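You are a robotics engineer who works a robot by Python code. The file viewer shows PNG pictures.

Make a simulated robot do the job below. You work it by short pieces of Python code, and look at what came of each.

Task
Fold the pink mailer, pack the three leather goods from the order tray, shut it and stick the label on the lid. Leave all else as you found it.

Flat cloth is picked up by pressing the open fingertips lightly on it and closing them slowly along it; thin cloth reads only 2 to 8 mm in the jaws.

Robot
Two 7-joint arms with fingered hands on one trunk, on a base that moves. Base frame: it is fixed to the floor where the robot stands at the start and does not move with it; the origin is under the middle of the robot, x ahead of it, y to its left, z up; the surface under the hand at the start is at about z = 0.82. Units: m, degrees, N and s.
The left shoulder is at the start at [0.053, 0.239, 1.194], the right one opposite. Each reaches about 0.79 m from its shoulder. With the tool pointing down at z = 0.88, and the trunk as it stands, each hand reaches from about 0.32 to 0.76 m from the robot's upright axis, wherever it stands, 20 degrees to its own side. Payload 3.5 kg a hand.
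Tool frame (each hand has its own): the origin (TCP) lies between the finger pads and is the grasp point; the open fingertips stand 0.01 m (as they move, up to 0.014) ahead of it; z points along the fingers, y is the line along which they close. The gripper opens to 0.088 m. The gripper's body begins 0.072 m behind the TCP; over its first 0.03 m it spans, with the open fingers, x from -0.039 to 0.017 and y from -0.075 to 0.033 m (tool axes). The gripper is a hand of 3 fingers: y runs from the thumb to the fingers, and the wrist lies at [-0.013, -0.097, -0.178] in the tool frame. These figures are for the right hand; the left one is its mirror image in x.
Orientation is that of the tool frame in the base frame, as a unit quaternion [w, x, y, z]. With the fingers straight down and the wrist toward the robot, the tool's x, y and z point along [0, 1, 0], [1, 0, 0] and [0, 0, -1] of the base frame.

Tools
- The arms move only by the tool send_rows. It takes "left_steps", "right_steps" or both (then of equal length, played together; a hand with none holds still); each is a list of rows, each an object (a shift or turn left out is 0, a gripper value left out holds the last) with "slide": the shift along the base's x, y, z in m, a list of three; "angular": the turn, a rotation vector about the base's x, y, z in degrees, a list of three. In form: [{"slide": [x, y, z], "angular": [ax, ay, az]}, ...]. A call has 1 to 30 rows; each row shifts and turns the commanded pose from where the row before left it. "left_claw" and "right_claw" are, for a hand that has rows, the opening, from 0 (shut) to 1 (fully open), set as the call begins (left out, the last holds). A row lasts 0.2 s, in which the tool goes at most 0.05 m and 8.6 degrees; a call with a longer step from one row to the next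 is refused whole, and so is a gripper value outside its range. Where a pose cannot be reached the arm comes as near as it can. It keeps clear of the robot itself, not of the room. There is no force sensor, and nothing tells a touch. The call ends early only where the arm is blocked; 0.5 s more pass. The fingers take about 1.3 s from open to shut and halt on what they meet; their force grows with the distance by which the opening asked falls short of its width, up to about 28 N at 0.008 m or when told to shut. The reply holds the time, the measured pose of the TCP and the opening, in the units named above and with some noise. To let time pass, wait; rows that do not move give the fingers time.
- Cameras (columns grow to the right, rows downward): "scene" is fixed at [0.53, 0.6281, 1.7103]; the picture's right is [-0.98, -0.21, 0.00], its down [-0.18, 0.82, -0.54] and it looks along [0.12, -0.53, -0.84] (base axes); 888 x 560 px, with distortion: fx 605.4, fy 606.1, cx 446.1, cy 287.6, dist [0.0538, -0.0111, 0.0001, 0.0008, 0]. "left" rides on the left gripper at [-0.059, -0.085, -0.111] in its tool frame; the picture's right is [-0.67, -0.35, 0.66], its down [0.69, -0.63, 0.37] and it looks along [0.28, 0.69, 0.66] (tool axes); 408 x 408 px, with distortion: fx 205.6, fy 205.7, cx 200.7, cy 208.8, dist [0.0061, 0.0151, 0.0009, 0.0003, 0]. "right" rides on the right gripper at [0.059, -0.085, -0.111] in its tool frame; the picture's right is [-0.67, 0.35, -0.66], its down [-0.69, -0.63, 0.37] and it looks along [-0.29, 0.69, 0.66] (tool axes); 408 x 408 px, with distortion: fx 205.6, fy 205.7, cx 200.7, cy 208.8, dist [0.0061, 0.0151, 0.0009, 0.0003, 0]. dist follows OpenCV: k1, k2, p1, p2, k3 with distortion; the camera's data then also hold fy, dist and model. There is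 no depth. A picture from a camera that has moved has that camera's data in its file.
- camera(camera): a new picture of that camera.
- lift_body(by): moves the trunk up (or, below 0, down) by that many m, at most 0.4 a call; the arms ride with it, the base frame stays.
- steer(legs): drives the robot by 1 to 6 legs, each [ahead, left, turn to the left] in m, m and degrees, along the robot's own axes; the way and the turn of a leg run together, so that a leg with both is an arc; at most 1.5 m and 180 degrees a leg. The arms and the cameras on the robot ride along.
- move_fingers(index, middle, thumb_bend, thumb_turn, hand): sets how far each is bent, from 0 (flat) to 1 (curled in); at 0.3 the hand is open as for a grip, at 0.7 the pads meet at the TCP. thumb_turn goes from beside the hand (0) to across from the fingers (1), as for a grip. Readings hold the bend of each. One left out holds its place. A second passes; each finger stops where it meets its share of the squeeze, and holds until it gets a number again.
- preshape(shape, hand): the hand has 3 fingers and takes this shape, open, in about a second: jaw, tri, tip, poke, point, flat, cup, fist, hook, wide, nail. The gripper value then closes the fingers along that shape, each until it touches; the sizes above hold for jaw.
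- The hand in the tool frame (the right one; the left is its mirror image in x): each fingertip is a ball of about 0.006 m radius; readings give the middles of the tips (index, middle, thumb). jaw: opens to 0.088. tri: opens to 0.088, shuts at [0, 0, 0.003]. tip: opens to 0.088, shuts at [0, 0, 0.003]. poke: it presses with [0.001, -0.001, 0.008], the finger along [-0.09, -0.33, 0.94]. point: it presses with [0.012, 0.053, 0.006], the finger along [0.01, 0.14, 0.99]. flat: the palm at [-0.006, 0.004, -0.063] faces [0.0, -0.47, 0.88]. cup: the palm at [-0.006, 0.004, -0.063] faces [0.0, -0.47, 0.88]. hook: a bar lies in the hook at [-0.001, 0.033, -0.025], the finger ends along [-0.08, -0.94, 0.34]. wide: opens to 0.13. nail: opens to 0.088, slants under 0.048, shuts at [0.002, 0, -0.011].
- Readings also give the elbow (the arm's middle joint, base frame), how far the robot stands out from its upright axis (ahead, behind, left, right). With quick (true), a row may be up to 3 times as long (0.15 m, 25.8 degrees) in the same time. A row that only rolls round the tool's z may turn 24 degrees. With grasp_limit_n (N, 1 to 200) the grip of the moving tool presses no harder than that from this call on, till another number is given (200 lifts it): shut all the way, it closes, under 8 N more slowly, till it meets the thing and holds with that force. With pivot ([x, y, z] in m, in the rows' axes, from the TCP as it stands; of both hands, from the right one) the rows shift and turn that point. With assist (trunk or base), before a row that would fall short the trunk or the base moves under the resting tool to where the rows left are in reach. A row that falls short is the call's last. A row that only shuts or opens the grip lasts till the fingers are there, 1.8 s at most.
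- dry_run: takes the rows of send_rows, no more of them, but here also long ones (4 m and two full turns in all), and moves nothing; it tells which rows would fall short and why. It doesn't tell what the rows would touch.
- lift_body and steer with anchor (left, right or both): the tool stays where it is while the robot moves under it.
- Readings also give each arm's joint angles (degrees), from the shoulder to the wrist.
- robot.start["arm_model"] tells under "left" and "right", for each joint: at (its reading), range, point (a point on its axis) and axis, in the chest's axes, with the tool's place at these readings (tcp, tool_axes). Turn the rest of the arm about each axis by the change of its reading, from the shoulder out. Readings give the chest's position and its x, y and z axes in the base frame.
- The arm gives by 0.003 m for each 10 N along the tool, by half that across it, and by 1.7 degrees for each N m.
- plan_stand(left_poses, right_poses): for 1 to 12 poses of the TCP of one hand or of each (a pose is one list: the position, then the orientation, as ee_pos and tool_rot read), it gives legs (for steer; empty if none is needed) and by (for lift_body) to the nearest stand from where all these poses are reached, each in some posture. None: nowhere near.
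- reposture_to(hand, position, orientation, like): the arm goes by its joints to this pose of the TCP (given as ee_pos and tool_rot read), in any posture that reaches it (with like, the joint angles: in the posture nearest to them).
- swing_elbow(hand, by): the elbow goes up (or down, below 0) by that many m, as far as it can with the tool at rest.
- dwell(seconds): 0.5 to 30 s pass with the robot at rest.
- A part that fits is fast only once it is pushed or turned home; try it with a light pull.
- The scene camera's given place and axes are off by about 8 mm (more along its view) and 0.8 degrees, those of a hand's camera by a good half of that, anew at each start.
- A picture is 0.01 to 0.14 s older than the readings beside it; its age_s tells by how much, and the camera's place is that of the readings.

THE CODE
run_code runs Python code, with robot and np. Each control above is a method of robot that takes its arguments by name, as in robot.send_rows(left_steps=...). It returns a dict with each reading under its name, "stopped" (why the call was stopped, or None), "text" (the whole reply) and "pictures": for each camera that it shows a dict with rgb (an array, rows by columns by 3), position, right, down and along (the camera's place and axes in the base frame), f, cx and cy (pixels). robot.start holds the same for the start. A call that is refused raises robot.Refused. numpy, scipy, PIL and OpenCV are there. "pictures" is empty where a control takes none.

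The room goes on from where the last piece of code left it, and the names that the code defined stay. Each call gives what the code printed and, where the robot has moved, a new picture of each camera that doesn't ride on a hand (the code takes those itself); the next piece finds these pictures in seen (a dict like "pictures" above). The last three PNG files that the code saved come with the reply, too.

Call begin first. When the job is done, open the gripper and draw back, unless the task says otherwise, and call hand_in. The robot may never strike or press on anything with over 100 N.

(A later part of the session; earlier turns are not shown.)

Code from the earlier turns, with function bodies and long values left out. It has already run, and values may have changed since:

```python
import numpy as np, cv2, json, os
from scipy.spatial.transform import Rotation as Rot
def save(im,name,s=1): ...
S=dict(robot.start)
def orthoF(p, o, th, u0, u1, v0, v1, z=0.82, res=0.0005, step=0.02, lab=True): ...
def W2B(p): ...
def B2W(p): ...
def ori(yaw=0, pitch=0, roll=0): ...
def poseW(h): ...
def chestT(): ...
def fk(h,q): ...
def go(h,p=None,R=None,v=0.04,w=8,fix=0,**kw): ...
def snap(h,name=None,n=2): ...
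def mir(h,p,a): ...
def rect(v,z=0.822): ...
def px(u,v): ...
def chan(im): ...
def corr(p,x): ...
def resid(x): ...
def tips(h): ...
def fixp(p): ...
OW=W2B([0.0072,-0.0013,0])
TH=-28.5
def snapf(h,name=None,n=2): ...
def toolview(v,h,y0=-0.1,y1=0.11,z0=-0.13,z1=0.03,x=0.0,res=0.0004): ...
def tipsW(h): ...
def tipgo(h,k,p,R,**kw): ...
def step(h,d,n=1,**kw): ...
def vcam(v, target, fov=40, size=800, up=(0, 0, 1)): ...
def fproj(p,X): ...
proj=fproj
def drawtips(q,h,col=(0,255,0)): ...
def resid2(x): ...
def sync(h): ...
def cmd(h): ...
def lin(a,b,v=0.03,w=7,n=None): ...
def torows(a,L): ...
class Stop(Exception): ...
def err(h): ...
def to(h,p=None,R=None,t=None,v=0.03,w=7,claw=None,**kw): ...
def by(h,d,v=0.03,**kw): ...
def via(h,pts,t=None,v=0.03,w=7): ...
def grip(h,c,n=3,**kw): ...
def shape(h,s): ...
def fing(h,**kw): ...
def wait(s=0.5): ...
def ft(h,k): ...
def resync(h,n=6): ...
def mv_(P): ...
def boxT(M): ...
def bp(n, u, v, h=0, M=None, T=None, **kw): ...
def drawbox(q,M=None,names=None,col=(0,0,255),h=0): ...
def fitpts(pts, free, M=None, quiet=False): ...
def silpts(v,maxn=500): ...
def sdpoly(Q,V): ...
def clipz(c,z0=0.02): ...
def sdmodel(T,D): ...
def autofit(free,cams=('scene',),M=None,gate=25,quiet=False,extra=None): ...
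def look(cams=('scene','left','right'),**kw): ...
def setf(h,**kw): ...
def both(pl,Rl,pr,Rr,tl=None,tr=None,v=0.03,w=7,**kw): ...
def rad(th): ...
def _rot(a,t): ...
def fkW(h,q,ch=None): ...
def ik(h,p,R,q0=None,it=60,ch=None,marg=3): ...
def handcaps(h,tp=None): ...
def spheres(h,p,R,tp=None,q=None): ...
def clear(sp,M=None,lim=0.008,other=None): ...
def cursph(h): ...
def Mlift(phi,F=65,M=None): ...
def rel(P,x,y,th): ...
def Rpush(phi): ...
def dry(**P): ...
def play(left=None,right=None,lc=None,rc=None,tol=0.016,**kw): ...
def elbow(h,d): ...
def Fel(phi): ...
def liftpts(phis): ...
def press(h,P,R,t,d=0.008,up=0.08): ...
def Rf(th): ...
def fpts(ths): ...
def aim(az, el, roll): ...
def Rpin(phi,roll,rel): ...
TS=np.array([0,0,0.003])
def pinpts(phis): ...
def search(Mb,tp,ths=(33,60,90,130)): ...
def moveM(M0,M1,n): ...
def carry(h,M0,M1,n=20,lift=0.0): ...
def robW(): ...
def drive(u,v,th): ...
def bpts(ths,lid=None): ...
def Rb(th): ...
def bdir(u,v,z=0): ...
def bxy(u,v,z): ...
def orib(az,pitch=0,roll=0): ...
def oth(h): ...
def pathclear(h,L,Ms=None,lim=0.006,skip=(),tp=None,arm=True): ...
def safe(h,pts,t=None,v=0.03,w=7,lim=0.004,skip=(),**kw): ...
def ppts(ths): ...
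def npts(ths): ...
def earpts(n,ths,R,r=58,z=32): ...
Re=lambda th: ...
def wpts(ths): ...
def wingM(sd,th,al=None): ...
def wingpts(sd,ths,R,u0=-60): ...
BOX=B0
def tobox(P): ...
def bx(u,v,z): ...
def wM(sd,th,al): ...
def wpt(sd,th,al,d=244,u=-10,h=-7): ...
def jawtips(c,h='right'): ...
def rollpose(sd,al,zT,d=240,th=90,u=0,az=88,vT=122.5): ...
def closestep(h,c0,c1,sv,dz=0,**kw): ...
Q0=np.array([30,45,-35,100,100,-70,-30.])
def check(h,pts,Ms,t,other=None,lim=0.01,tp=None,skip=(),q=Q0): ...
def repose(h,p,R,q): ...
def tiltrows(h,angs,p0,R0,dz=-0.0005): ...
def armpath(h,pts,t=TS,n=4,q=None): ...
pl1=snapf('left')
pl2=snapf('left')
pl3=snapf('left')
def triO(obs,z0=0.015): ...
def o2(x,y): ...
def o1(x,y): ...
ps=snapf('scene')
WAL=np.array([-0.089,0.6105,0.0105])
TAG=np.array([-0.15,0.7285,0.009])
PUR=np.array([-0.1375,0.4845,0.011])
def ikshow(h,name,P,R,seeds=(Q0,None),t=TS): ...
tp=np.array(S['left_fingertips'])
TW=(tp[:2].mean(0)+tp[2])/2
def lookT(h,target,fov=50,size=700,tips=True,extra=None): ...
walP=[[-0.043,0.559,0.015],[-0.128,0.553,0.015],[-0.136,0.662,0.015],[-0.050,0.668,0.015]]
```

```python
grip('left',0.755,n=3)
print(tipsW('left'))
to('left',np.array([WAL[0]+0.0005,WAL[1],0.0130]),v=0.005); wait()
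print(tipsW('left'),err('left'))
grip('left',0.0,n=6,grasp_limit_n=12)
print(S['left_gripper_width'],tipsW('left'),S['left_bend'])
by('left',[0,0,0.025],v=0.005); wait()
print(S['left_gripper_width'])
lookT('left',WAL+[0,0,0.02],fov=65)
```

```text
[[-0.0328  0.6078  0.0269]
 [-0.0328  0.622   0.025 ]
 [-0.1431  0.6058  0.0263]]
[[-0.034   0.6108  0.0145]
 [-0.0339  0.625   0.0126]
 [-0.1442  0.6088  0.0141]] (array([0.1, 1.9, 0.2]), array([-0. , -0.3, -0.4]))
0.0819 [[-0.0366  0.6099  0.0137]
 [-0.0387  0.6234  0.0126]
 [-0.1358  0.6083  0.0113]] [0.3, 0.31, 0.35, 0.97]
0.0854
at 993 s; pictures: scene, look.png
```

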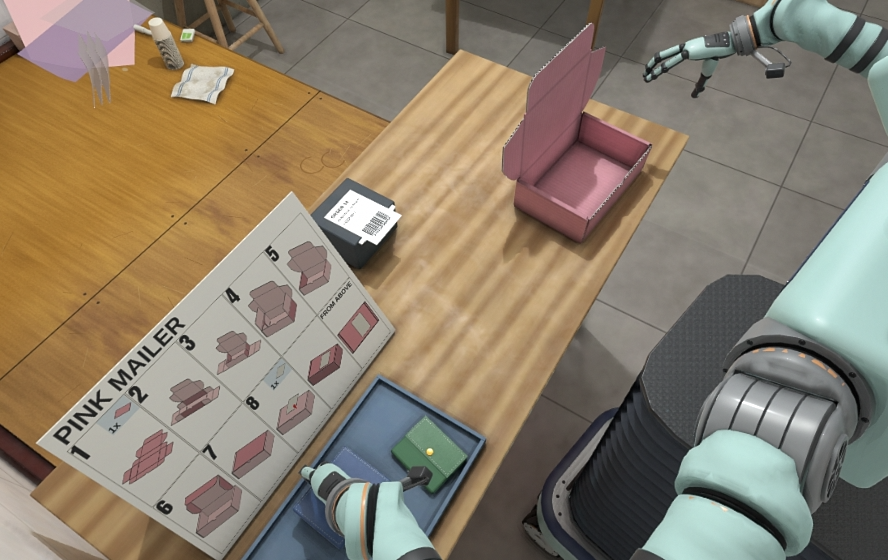

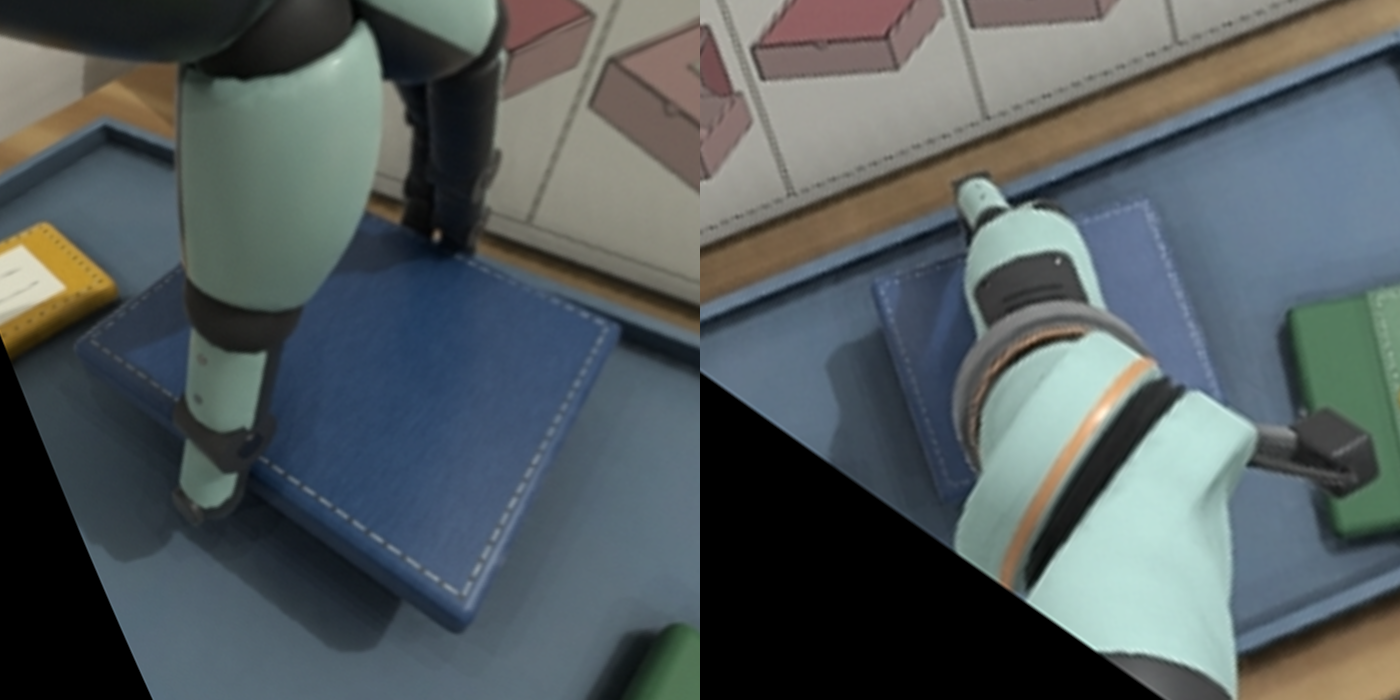

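```python
to('left',np.array([-0.089,0.60,0.115]),v=0.015)
drive(-0.525,-0.13,-2.8)
print(S['left_gripper_width'],poseW('left')[0])
look(target=bx(0,0,40),fov=50,cams=('scene','left'))
BOX.update(autofit(['u','v','yaw','B']))
L=armpath('left',[(np.array([-0.03,0.2,0.115]),orib(-5,0,0)),(bx(-15,100,115),orib(0,0,0)),(bx(-5,-28,115),orib(0,0,0)),(bx(3,-28,14),orib(0,0,0))],t=np.zeros(3))
```

```text
drive None [-0.5247 -0.1291 -2.8   ]
left offset [0.7709 0.3616 0.325 ] [0.6341 0.4929 0.4657] [ 0.0501 -0.0277  0.0002]
right offset [ 0.7583  0.0704 -0.9   ] [0.8771 0.34   0.7649] [0. 0. 0.]
0.0857 [-0.1279  0.3531  0.1153]
{'u': -0.009, 'v': -0.1079, 'yaw': 2.4, 'B': 87.7} sig [0.5 0.4 0.1 0.1] n 344 med 0.38 in2mm 0.99
0 [-0.114  0.331  0.115] [-32. 100.  12. 115.  71. -37.  55.] 0.0 el [-0.46  0.41  0.42] wr [-0.21  0.34  0.29]
4 [-0.058  0.244  0.115] [ 16.  85. -21. 117.  71. -63.  63.] 0.0 el [-0.4   0.4   0.34] wr [-0.15  0.26  0.29]
8 [-0.029  0.14   0.115] [ 34.  67. -33. 118.  68. -86.  79.] 0.0 el [-0.32  0.36  0.28] wr [-0.13  0.16  0.29]
12 [-0.028  0.021  0.115] [  48.   49.  -44.  118.   67. -108.  101.] 0.0 el [-0.25  0.28  0.24] wr [-0.13  0.03  0.29]
16 [-0.019 -0.085  0.115] [  57.   31.  -51.  106.   66. -118.  111.] 0.0 el [-0.21  0.19  0.23] wr [-0.12 -0.08  0.29]
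20 [-0.009 -0.136  0.064] [  59.   22.  -58.   93.   56. -109.  109.] 0.0 el [-0.2   0.14  0.21] wr [-0.11 -0.13  0.24]
22 [-0.005 -0.136  0.014] [ 56.  21. -62.  87.  48. -98. 106.] 0.0 el [-0.21  0.14  0.2 ] wr [-0.1  -0.13  0.19]
every row is in reach
left fingertips at the last pose, as now bent (base frame): [[0.488, -0.275, 0.833], [0.493, -0.262, 0.831], [0.402, -0.229, 0.833]]
at 1024 s; pictures: scene, look.png
```

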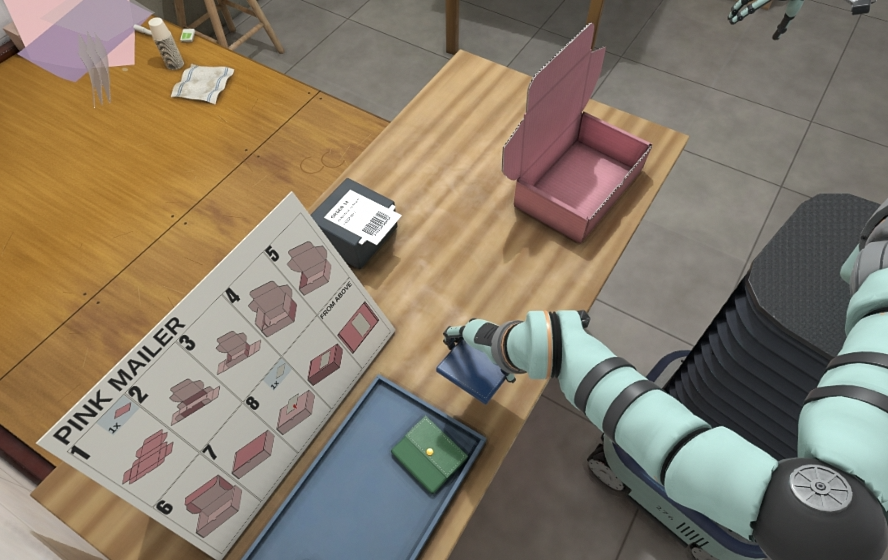

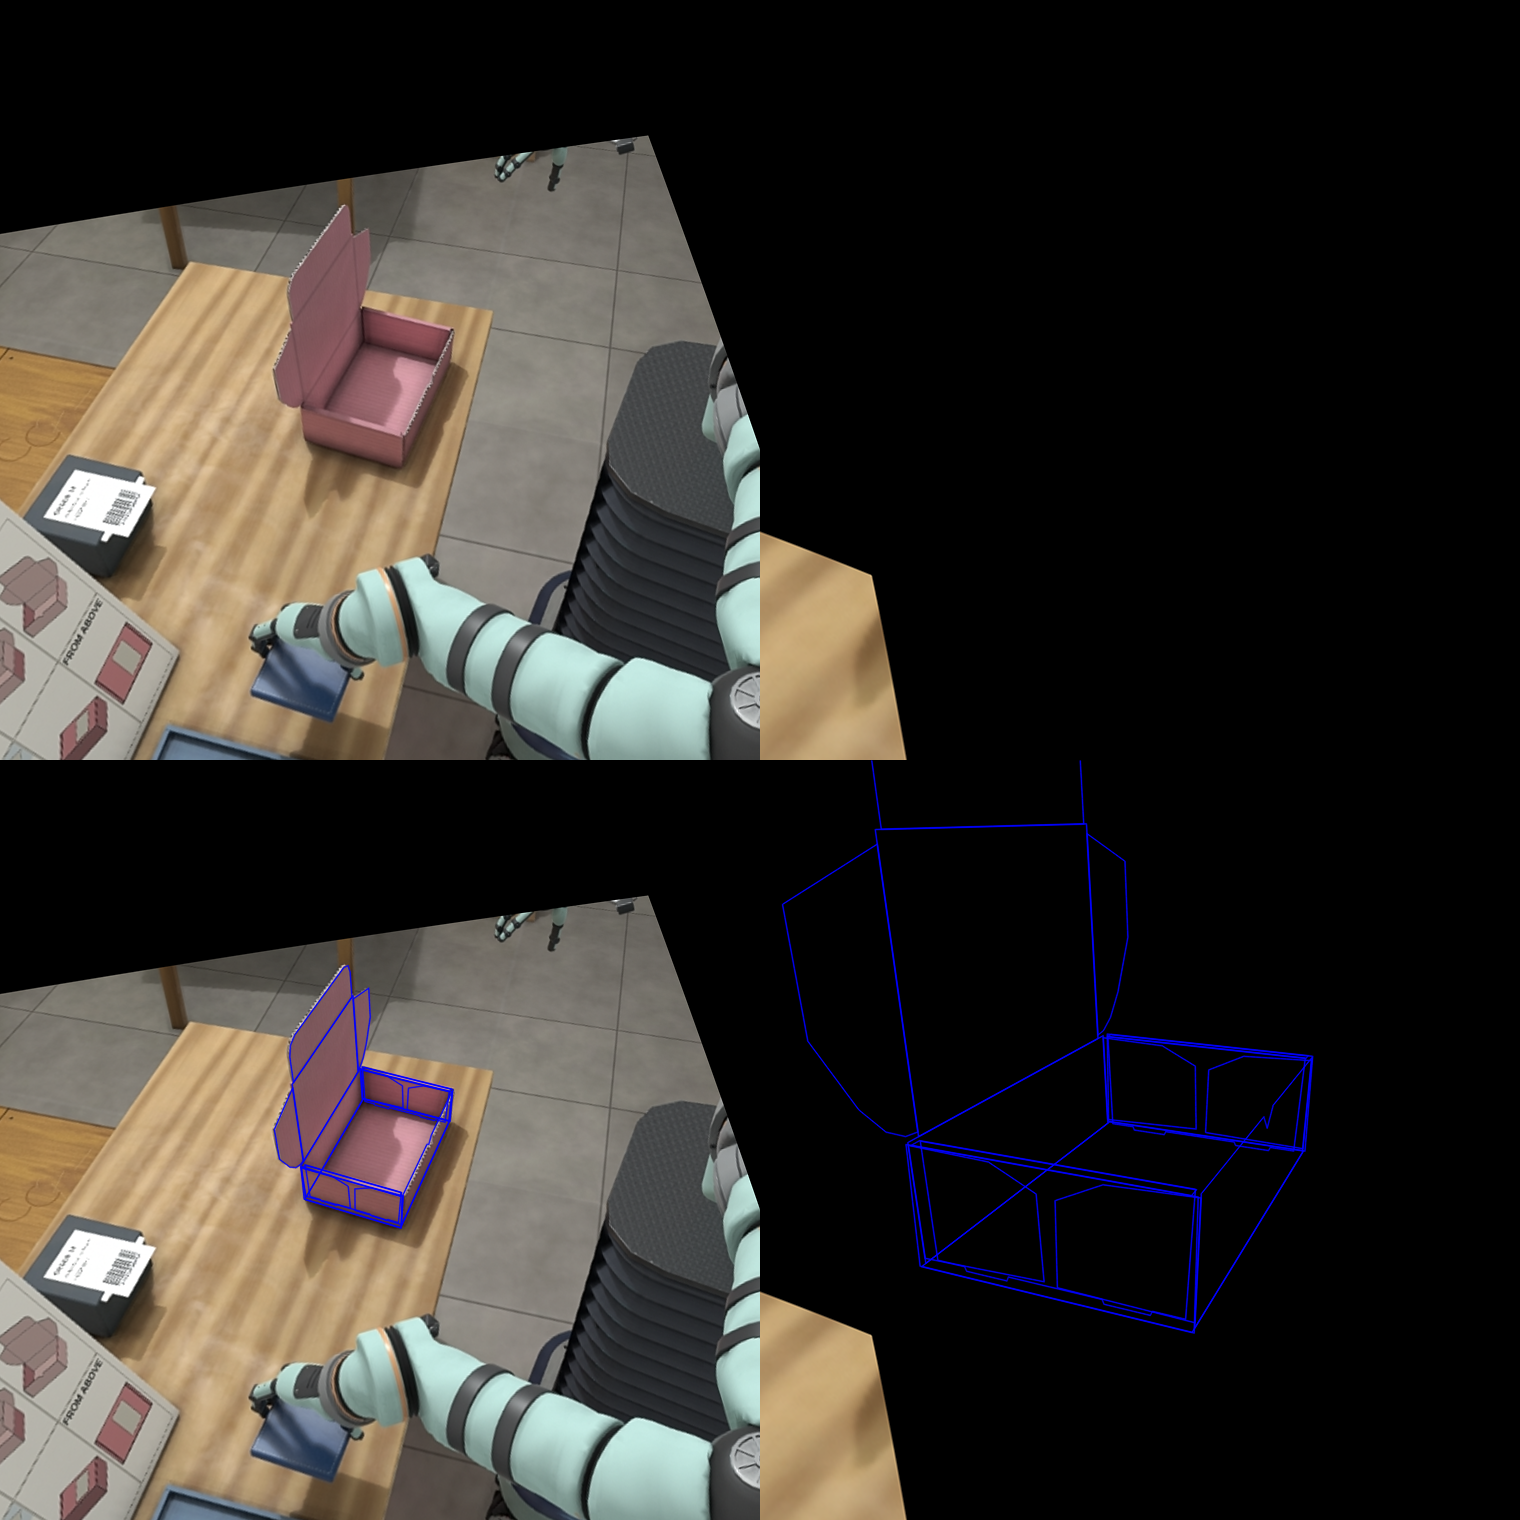

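```python
P=poseW('left')[0]; R=poseW('left')[1]
def itemP(P,R,du,dv,tilt=0,top=0.002):
    Q=R*Rot.from_euler('y',tilt,degrees=True)
    return [P+R.apply([0,0.002,0.001])+Q.apply([sx*dv/2,sy*du/2,-top]) for sx,sy in((1,1),(1,-1),(-1,-1),(-1,1))]
lookT('left',P,fov=70,extra=[itemP(P,R,0.086,0.109)])
print(tipsW('left'))
```

```text
[[-0.0785  0.3509  0.1138]
 [-0.0801  0.3651  0.1113]
 [-0.1767  0.3501  0.1137]]
at 1028 s; pictures: look.png
```

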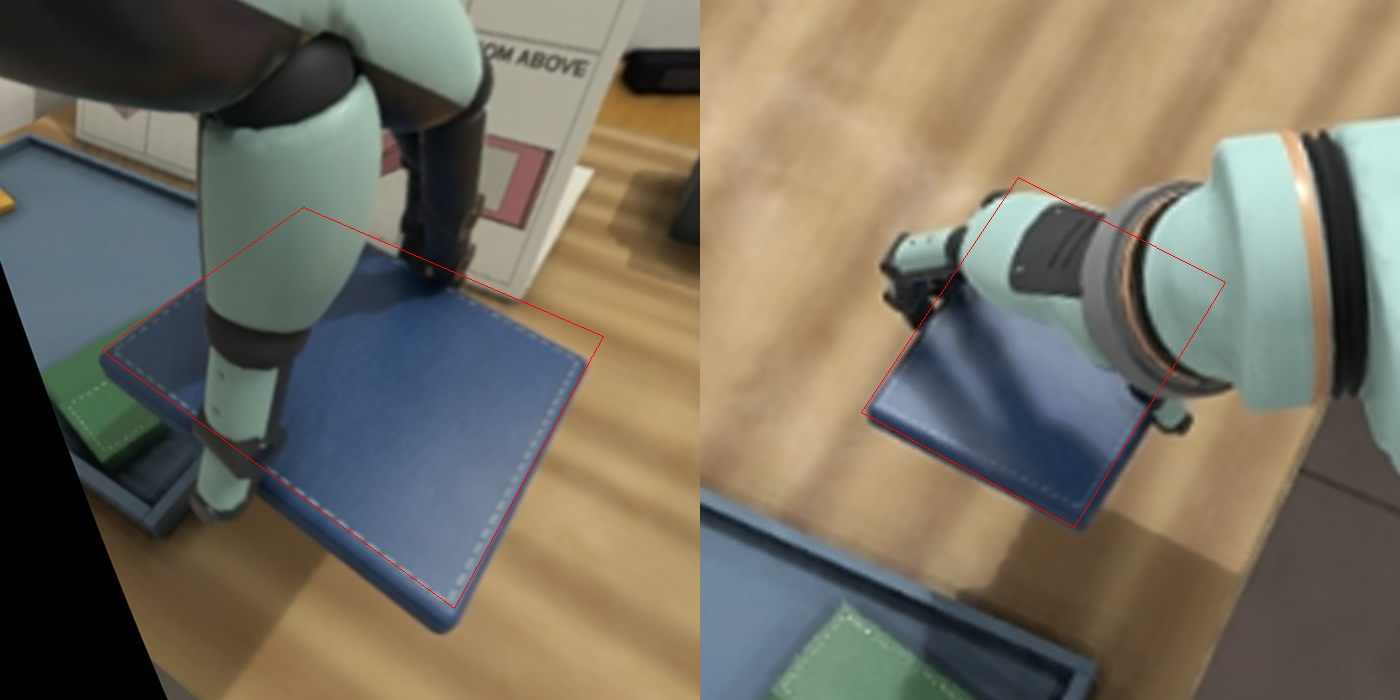

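```python
to('left',np.array([-0.105,0.30,0.04]),v=0.015)
to('left',np.array([-0.095,0.285,0.016]),v=0.006)
to('left',np.array([-0.095,0.285,0.0115]),v=0.002)
grip('left',0.76,n=4)
to('left',np.array([-0.095,0.2835,0.0082]),v=0.002); wait()
print(tipsW('left'),err('left'))
P,R=poseW('left')
lookT('left',P,fov=70,extra=[itemP(P,R,0.086,0.109,top=0.005)])
```

```text
[[-0.0404  0.2819  0.0093]
 [-0.0422  0.2945  0.0079]
 [-0.1524  0.2796  0.0094]] (array([-1.4, -0.7, -0.5]), array([ 0.1, -0. ,  0. ]))
at 1045 s; pictures: scene, look.png
```

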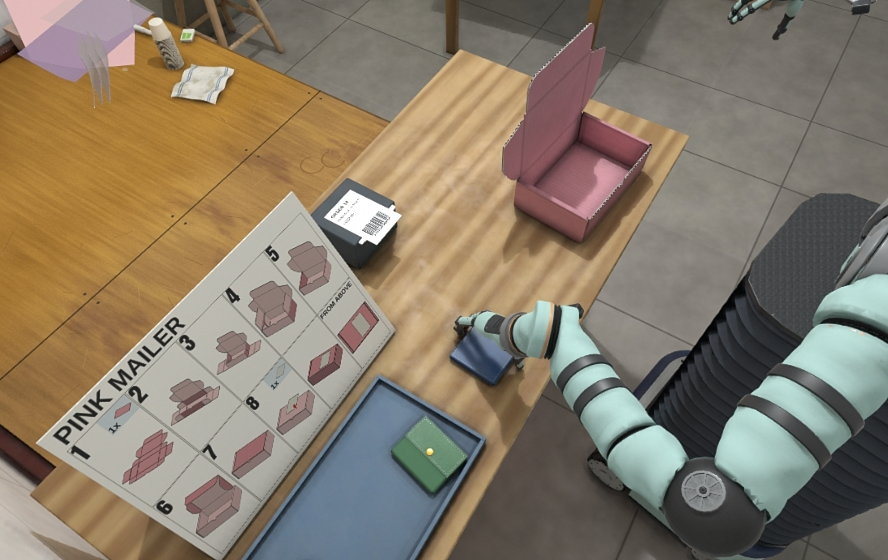

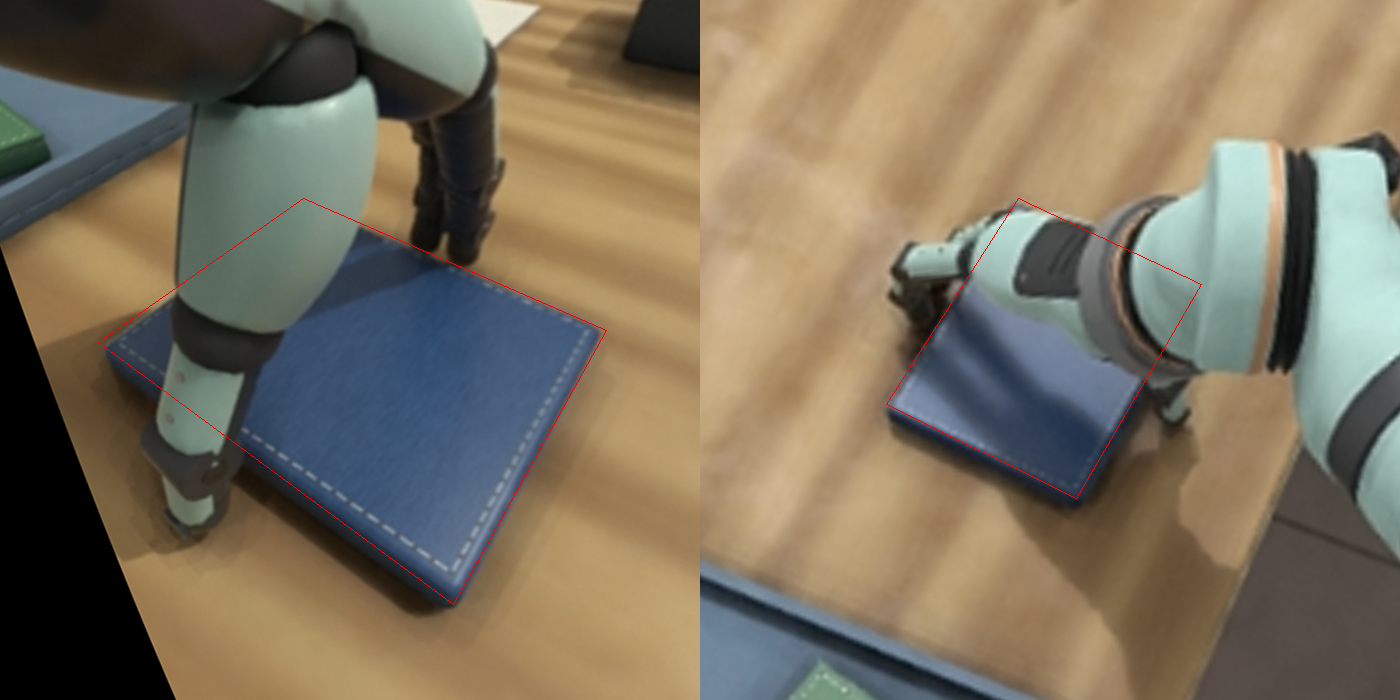

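```python
grip('left',0.0,n=6,grasp_limit_n=10)
print(S['left_gripper_width'],tipsW('left'))
to('left',np.array([-0.09,0.27,0.03]),v=0.006)
Z=np.zeros(3)
safe('left',[(np.array([-0.04,0.16,0.105]),orib(0,0,0)),(bx(-15,100,105),orib(0,0,0)),(bx(-3,-29,100),orib(0,0,0))],t=Z,v=0.018); wait()
print(S['left_gripper_width'],S['left_joint angles'])
P,R=poseW('left')
lookT('left',P,fov=80,extra=[itemP(P,R,0.086,0.109,top=0.005)])
```

```text
0.0824 [[-0.0488  0.2809  0.0079]
 [-0.0495  0.2952  0.0072]
 [-0.1472  0.2808  0.0097]]
0.0884 [57.2, 20.2, -50.0, 97.5, 59.3, -119.1, 109.3]
at 1063 s; pictures: scene, look.png
```

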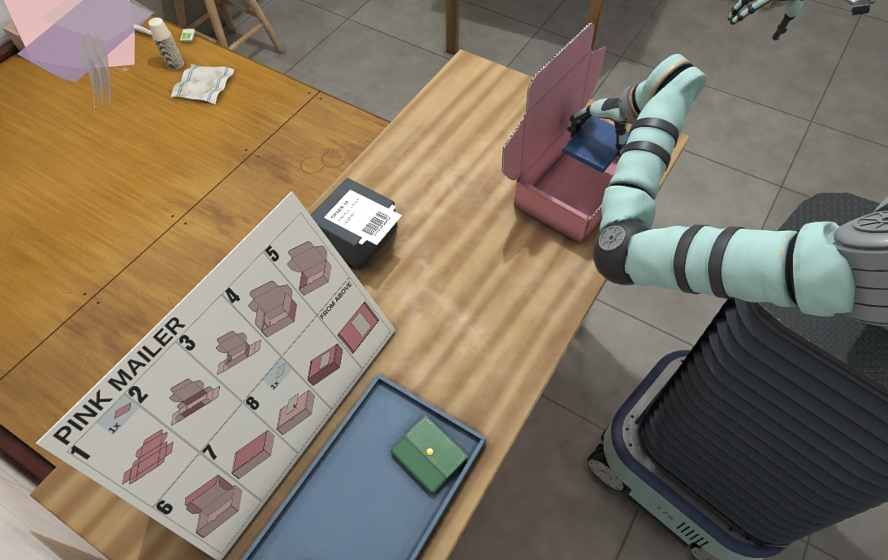

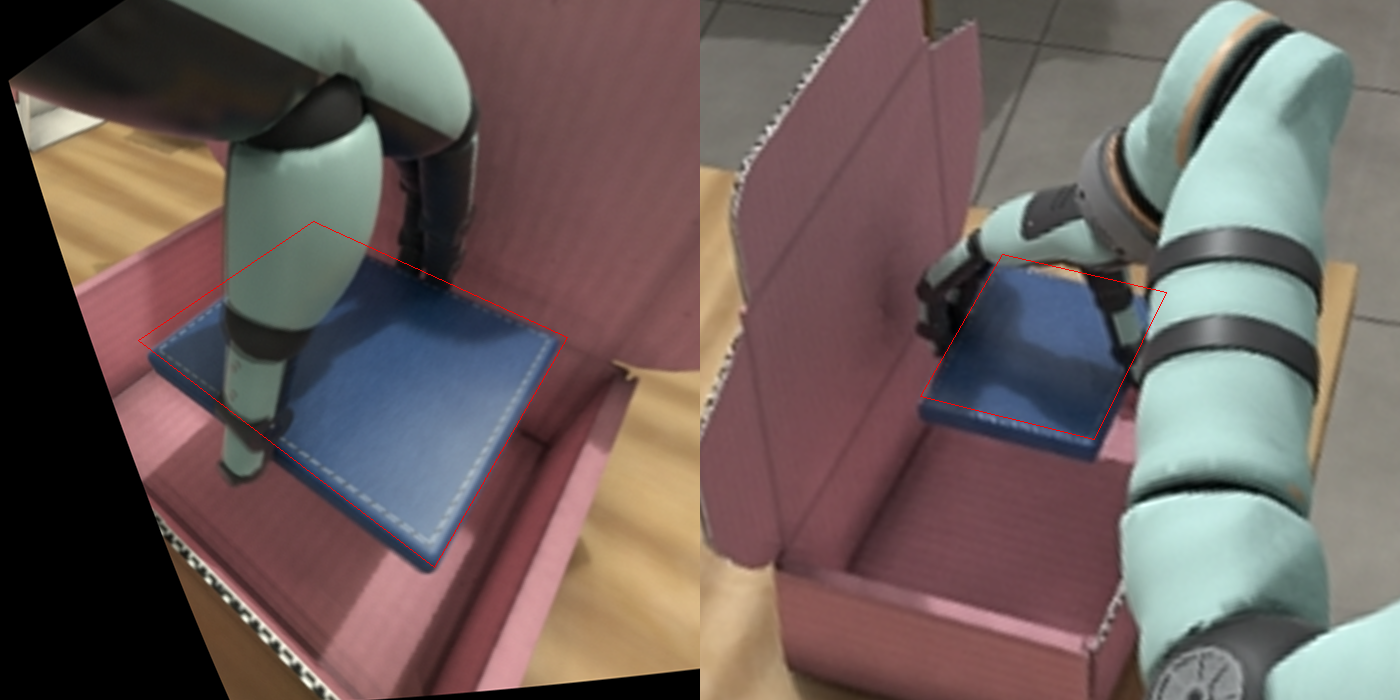

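```python
safe('left',[(bx(3,-30,60),orib(0,0,0)),(bx(3,-30,22),orib(0,0,0))],t=Z,v=0.012)
to('left',bx(3,-30,11.3),v=0.003); wait()
grip('left',0.75,n=4)
print(tobox(tipsW('left')).round())
to('left',bx(2,-30,35),v=0.008)
safe('left',[(bx(-3,-30,105),orib(0,0,0)),(bx(-15,100,115),orib(0,0,0)),(np.array([-0.04,0.2,0.115]),ori(0,0,0))],t=Z)
to('left',np.array([-0.128,0.46,0.11]),ori(-3,0,0))
print(S['left_joint angles'],B2W(S['left_elbow']))
look(target=bx(0,0,30),fov=22,cams=('scene',))
```

```text
[[ 54. -35.  10.]
 [ 57. -20.  10.]
 [-51. -30.  12.]]
[-24.5, 79.9, 20.9, 90.4, 106.2, -53.4, -0.7] [-0.5044  0.4114  0.3308]
at 1085 s; pictures: scene, look.png
```

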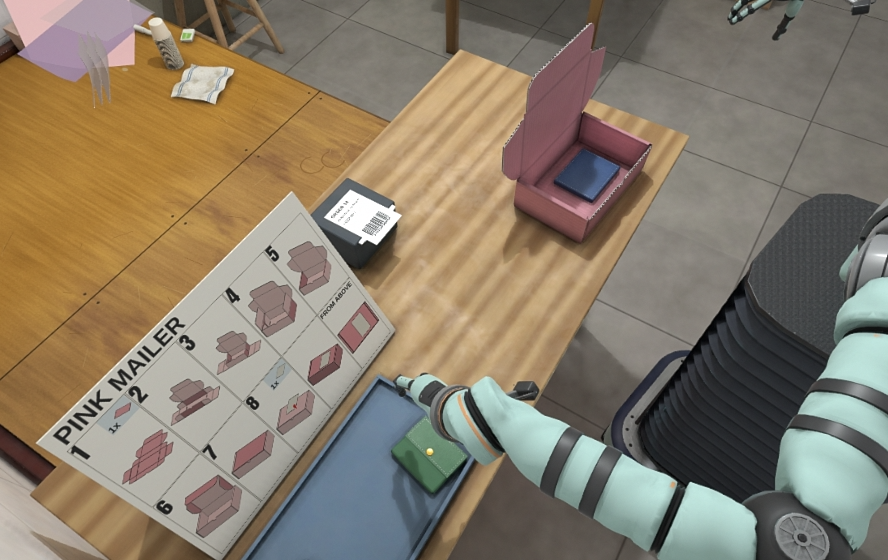

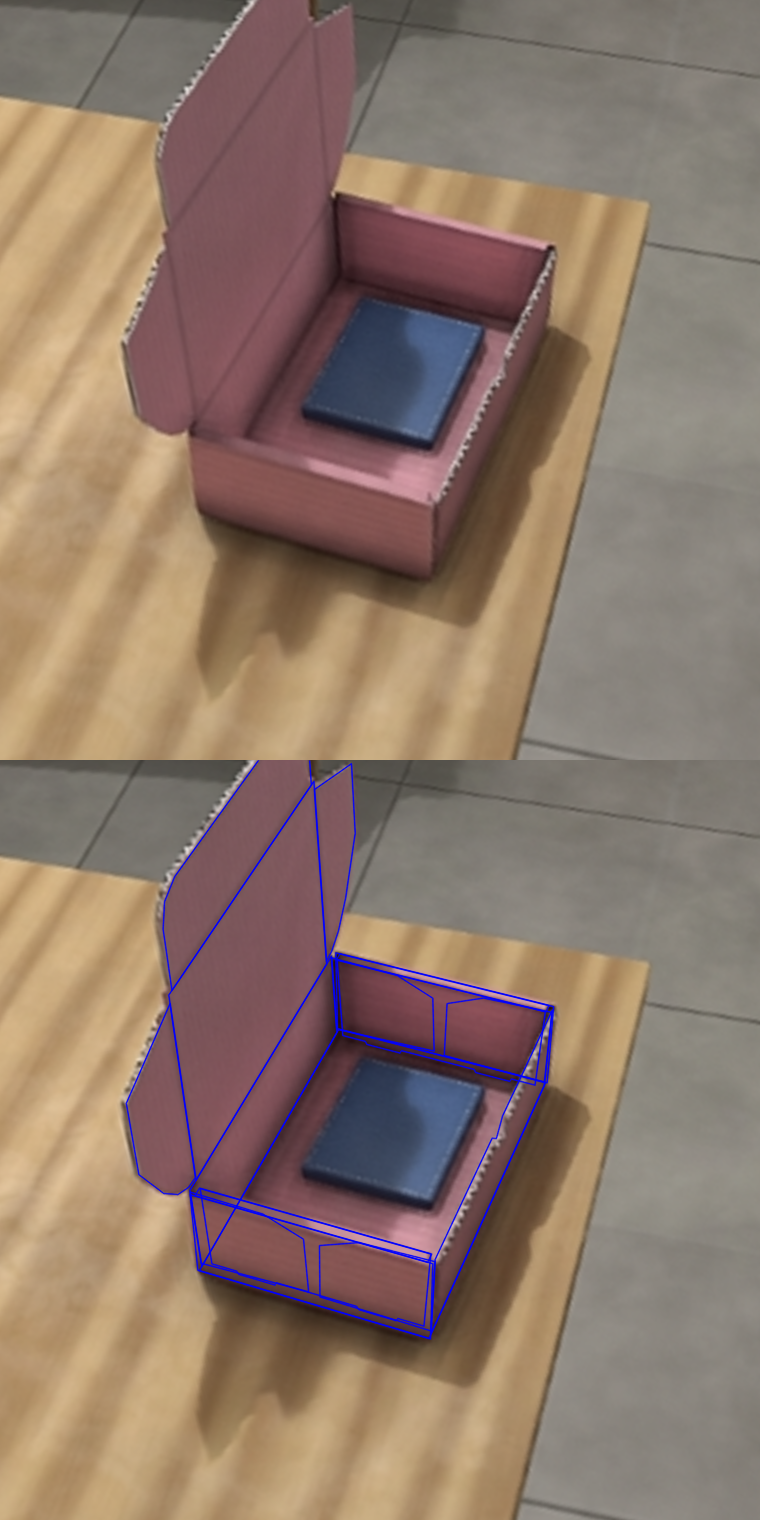

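```python
to('left',np.array([-0.135,0.40,0.11]),ori(0,0,0))
drive(-0.525,0.12,-2.8)
grip('left',0.83,n=3)
tp=np.array(S['left_fingertips']); TW=(tp[:2].mean(0)+tp[2])/2; print(TW,S['left_gripper_width'])
L=armpath('left',[(TAG+[0,-0.003,0.06],ori(-3,0,0)),(TAG+[0,0,0.022],ori(-3,0,0))],t=TW)
play(left=L); wait()
print(S['left_joint angles'],B2W(S['left_elbow']),tipsW('left'))
tagP=[[-0.199,0.705,0.009],[-0.196,0.757,0.009],[-0.10,0.752,0.009],[-0.103,0.70,0.009]]
pl4=snapf('left'); q=vcam(pl4,TAG,fov=65,size=780)
uv=proj(q,W2B(np.array(tagP))); im=q['rgb'].copy(); cv2.polylines(im,[np.round(uv).astype(np.int32)],True,(255,0,0),1)
save(np.hstack([q['rgb'],im]),'look.png')
```

```text
drive None [-0.5278  0.1179 -2.7   ]
left offset [ 0.6812 -0.6258  0.8   ] [0.639  0.5325 0.3082] [0. 0. 0.]
right offset [ 0.7201 -1.1167 -0.475 ] [0.9298 0.2689 0.192 ] [ 0.0211 -0.0339 -0.0004]
[ 0.0014 -0.0012 -0.003 ] 0.1025
0 [-0.141  0.665  0.099] [-31.  81.  21. 101.  94. -47.  14.] 0.0 el [-0.52  0.66  0.34] wr [-0.24  0.68  0.28]
4 [-0.149  0.726  0.047] [-20.  74.  14.  83. 106. -50. -12.] 0.0 el [-0.51  0.65  0.29] wr [-0.24  0.74  0.22]
5 [-0.149  0.727  0.028] [-18.  71.  12.  81. 105. -49. -14.] 0.0 el [-0.5   0.65  0.28] wr [-0.24  0.74  0.21]
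every row is in reach
left fingertips at the last pose, as now bent (base frame): [[0.777, 0.546, 0.848], [0.787, 0.557, 0.849], [0.681, 0.611, 0.851]]
[-17.9, 70.4, 13.1, 80.6, 105.1, -50.4, -15.2] [-0.507   0.6404  0.2768] [[-0.0949  0.7227  0.0291]
 [-0.0912  0.7373  0.0301]
 [-0.2105  0.7339  0.0327]]
at 1122 s; pictures: scene, look.png
```

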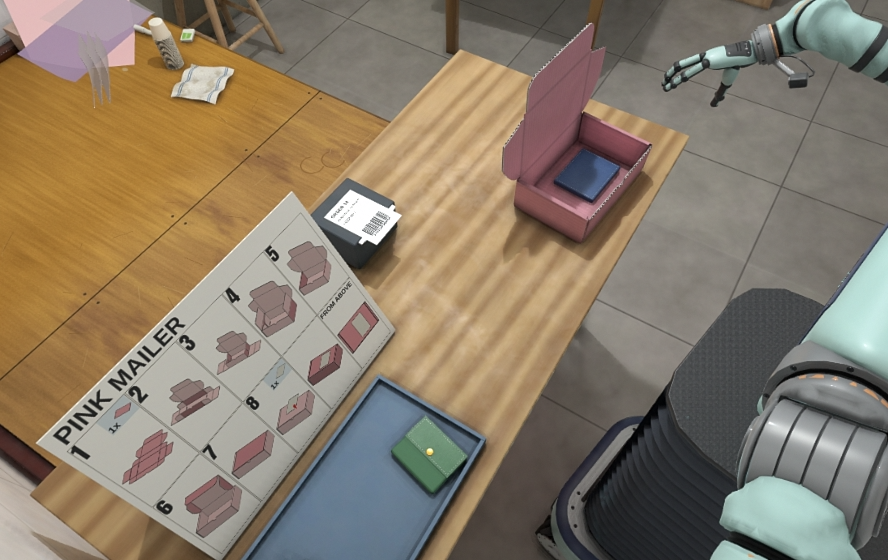

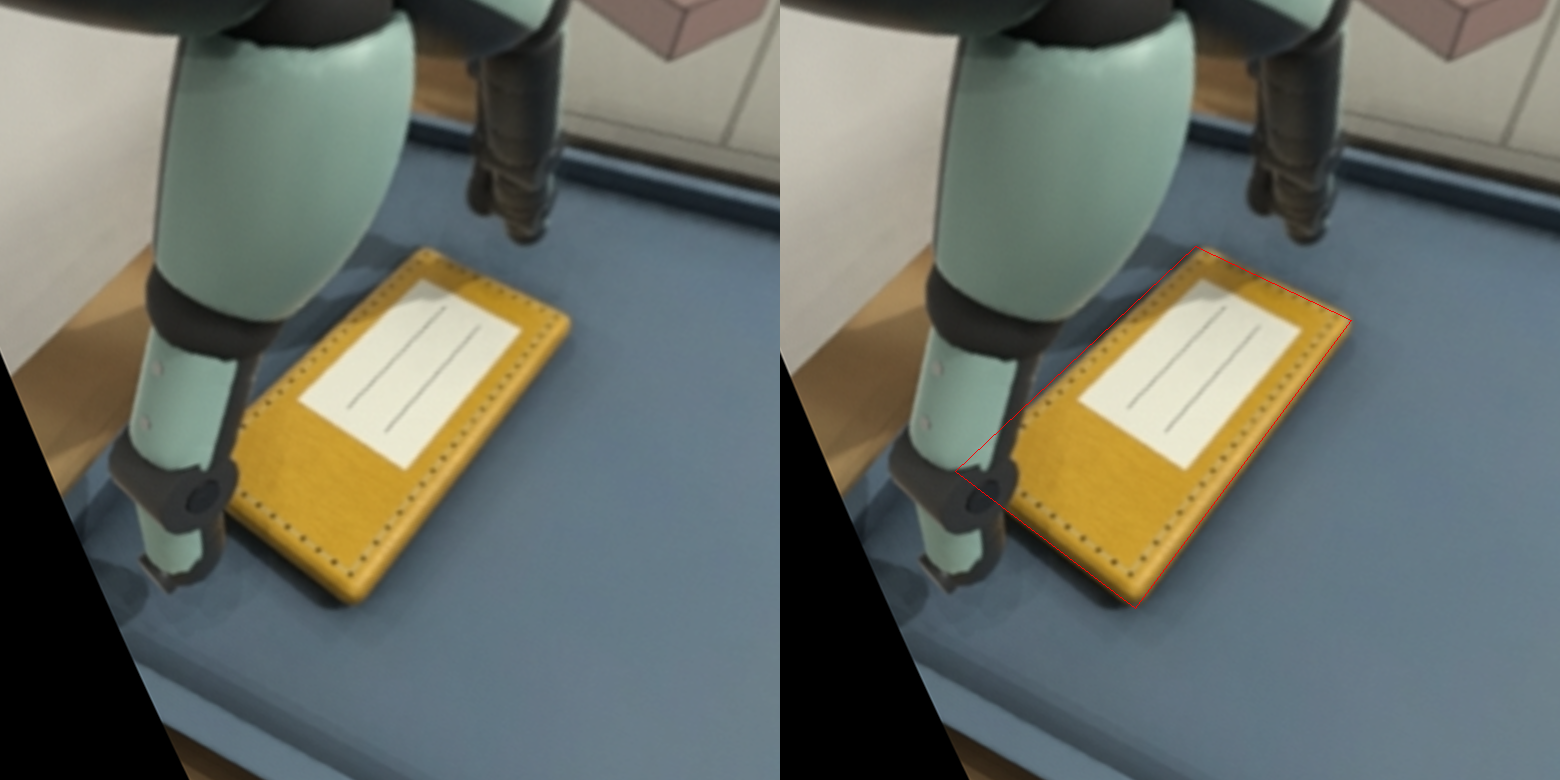

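```python
P=TAG+[0.002,0,0]
to('left',P+[0,0,0.012],ori(-3,1,0),t=TW,v=0.005); wait(); print(tipsW('left'))
to('left',np.array([P[0],P[1],0.0098]),t=TW,v=0.003); wait(); print(tipsW('left'),err('left'))
grip('left',0.0,n=8,grasp_limit_n=6)
print(S['left_gripper_width'],tipsW('left'),err('left'))
by('left',[0,0,0.012],v=0.003); wait(3)
print(S['left_gripper_width'],tipsW('left'))
def lookH(h,target,polys,fov=65):
    p=snapf(h); q=vcam(p,target,fov=fov,size=780); im=q['rgb'].copy()
    for poly in polys:
        uv=proj(q,W2B(np.array(poly))); cv2.polylines(im,[np.round(uv).astype(np.int32)],True,(255,0,0),1)
    save(np.hstack([q['rgb'],im]),'look.png'); return p
lookH('left',TAG+[0,0,0.012],[np.array(tagP)+[0,0,0.012]]);
```

```text
[[-0.0932  0.7219  0.0195]
 [-0.0896  0.7365  0.0205]
 [-0.2089  0.7332  0.0215]]
[[-0.0914  0.7216  0.0133]
 [-0.09    0.7347  0.0123]
 [-0.2049  0.7316  0.0106]] (array([-1.5,  1.9,  2.5]), array([ 0.3,  0.1, -0.1]))
0.1064 [[-0.091   0.7202  0.016 ]
 [-0.0894  0.7339  0.0118]
 [-0.204   0.7311  0.012 ]] (array([-0.6,  1.2,  4. ]), array([ 0. ,  0.1, -0.2]))
0.0954 [[-0.095   0.7211  0.0185]
 [-0.0943  0.7346  0.0176]
 [-0.1979  0.7321  0.0161]]
at 1138 s; pictures: scene, look.png
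```

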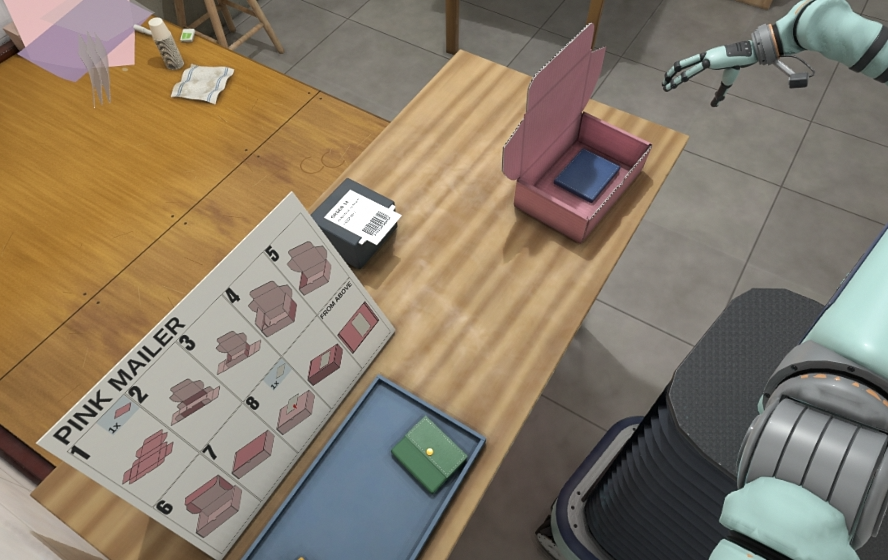

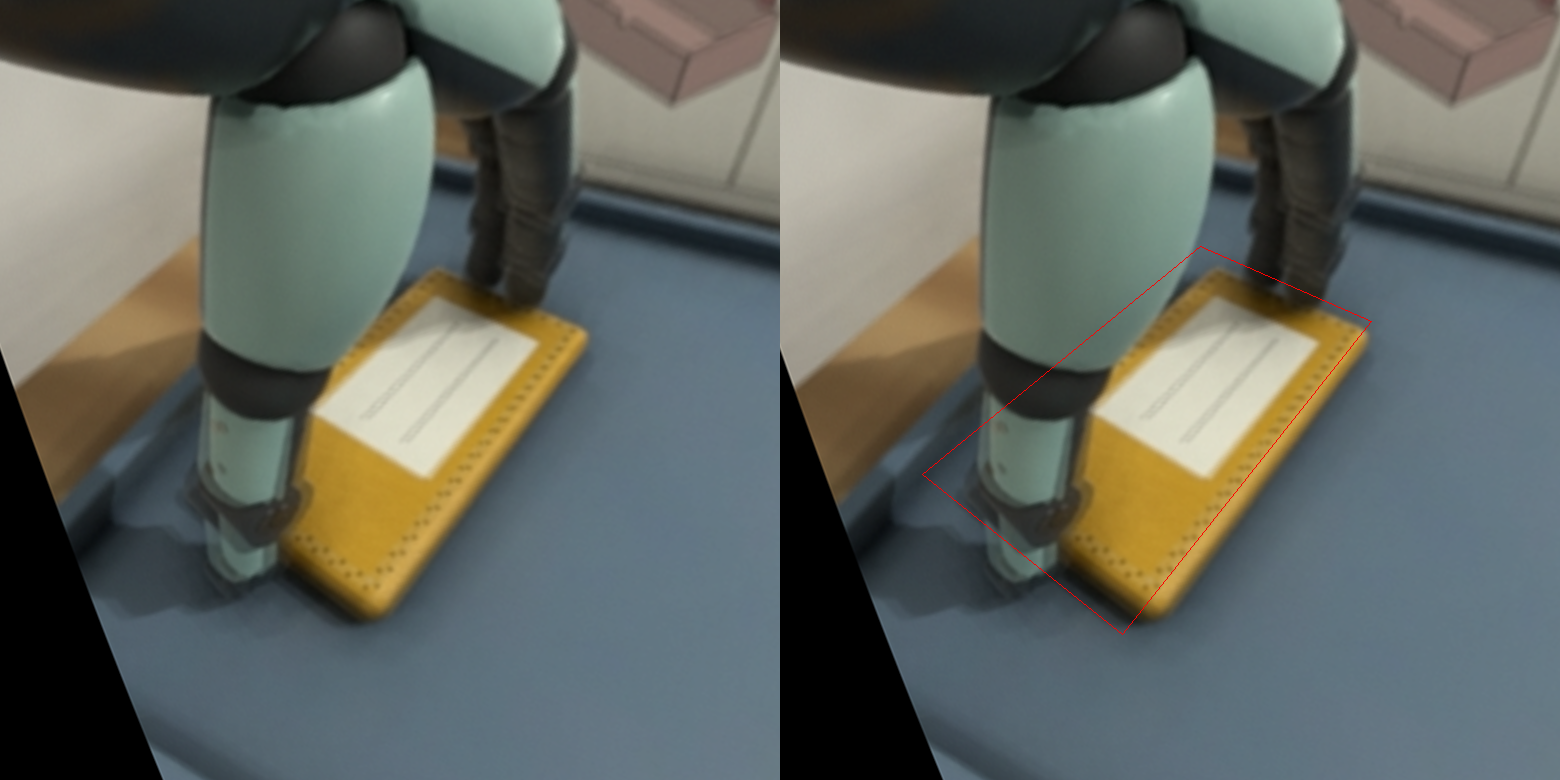

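```python
print(S['left_gripper_width'],tipsW('left'))
grip('left',0.84,n=4)
by('left',[0,0,0.015],v=0.006); wait()
print(S['left_gripper_width'],tipsW('left'))
pl5=lookH('left',TAG,[np.array(tagP)])
save(np.hstack([orthoF(p,OW,TH,-0.23,-0.06,0.66,0.80,z=0.832,res=0.0002,step=0.02) for p in (pl4,pl5)]),'ortho.png')
```

```text
0.0954 [[-0.095   0.7211  0.0185]
 [-0.0943  0.7346  0.0176]
 [-0.1979  0.7321  0.0161]]
0.1102 [[-0.0899  0.72    0.0379]
 [-0.0877  0.7328  0.037 ]
 [-0.21    0.7314  0.0381]]
at 1146 s; pictures: scene, look.png, ortho.png
```

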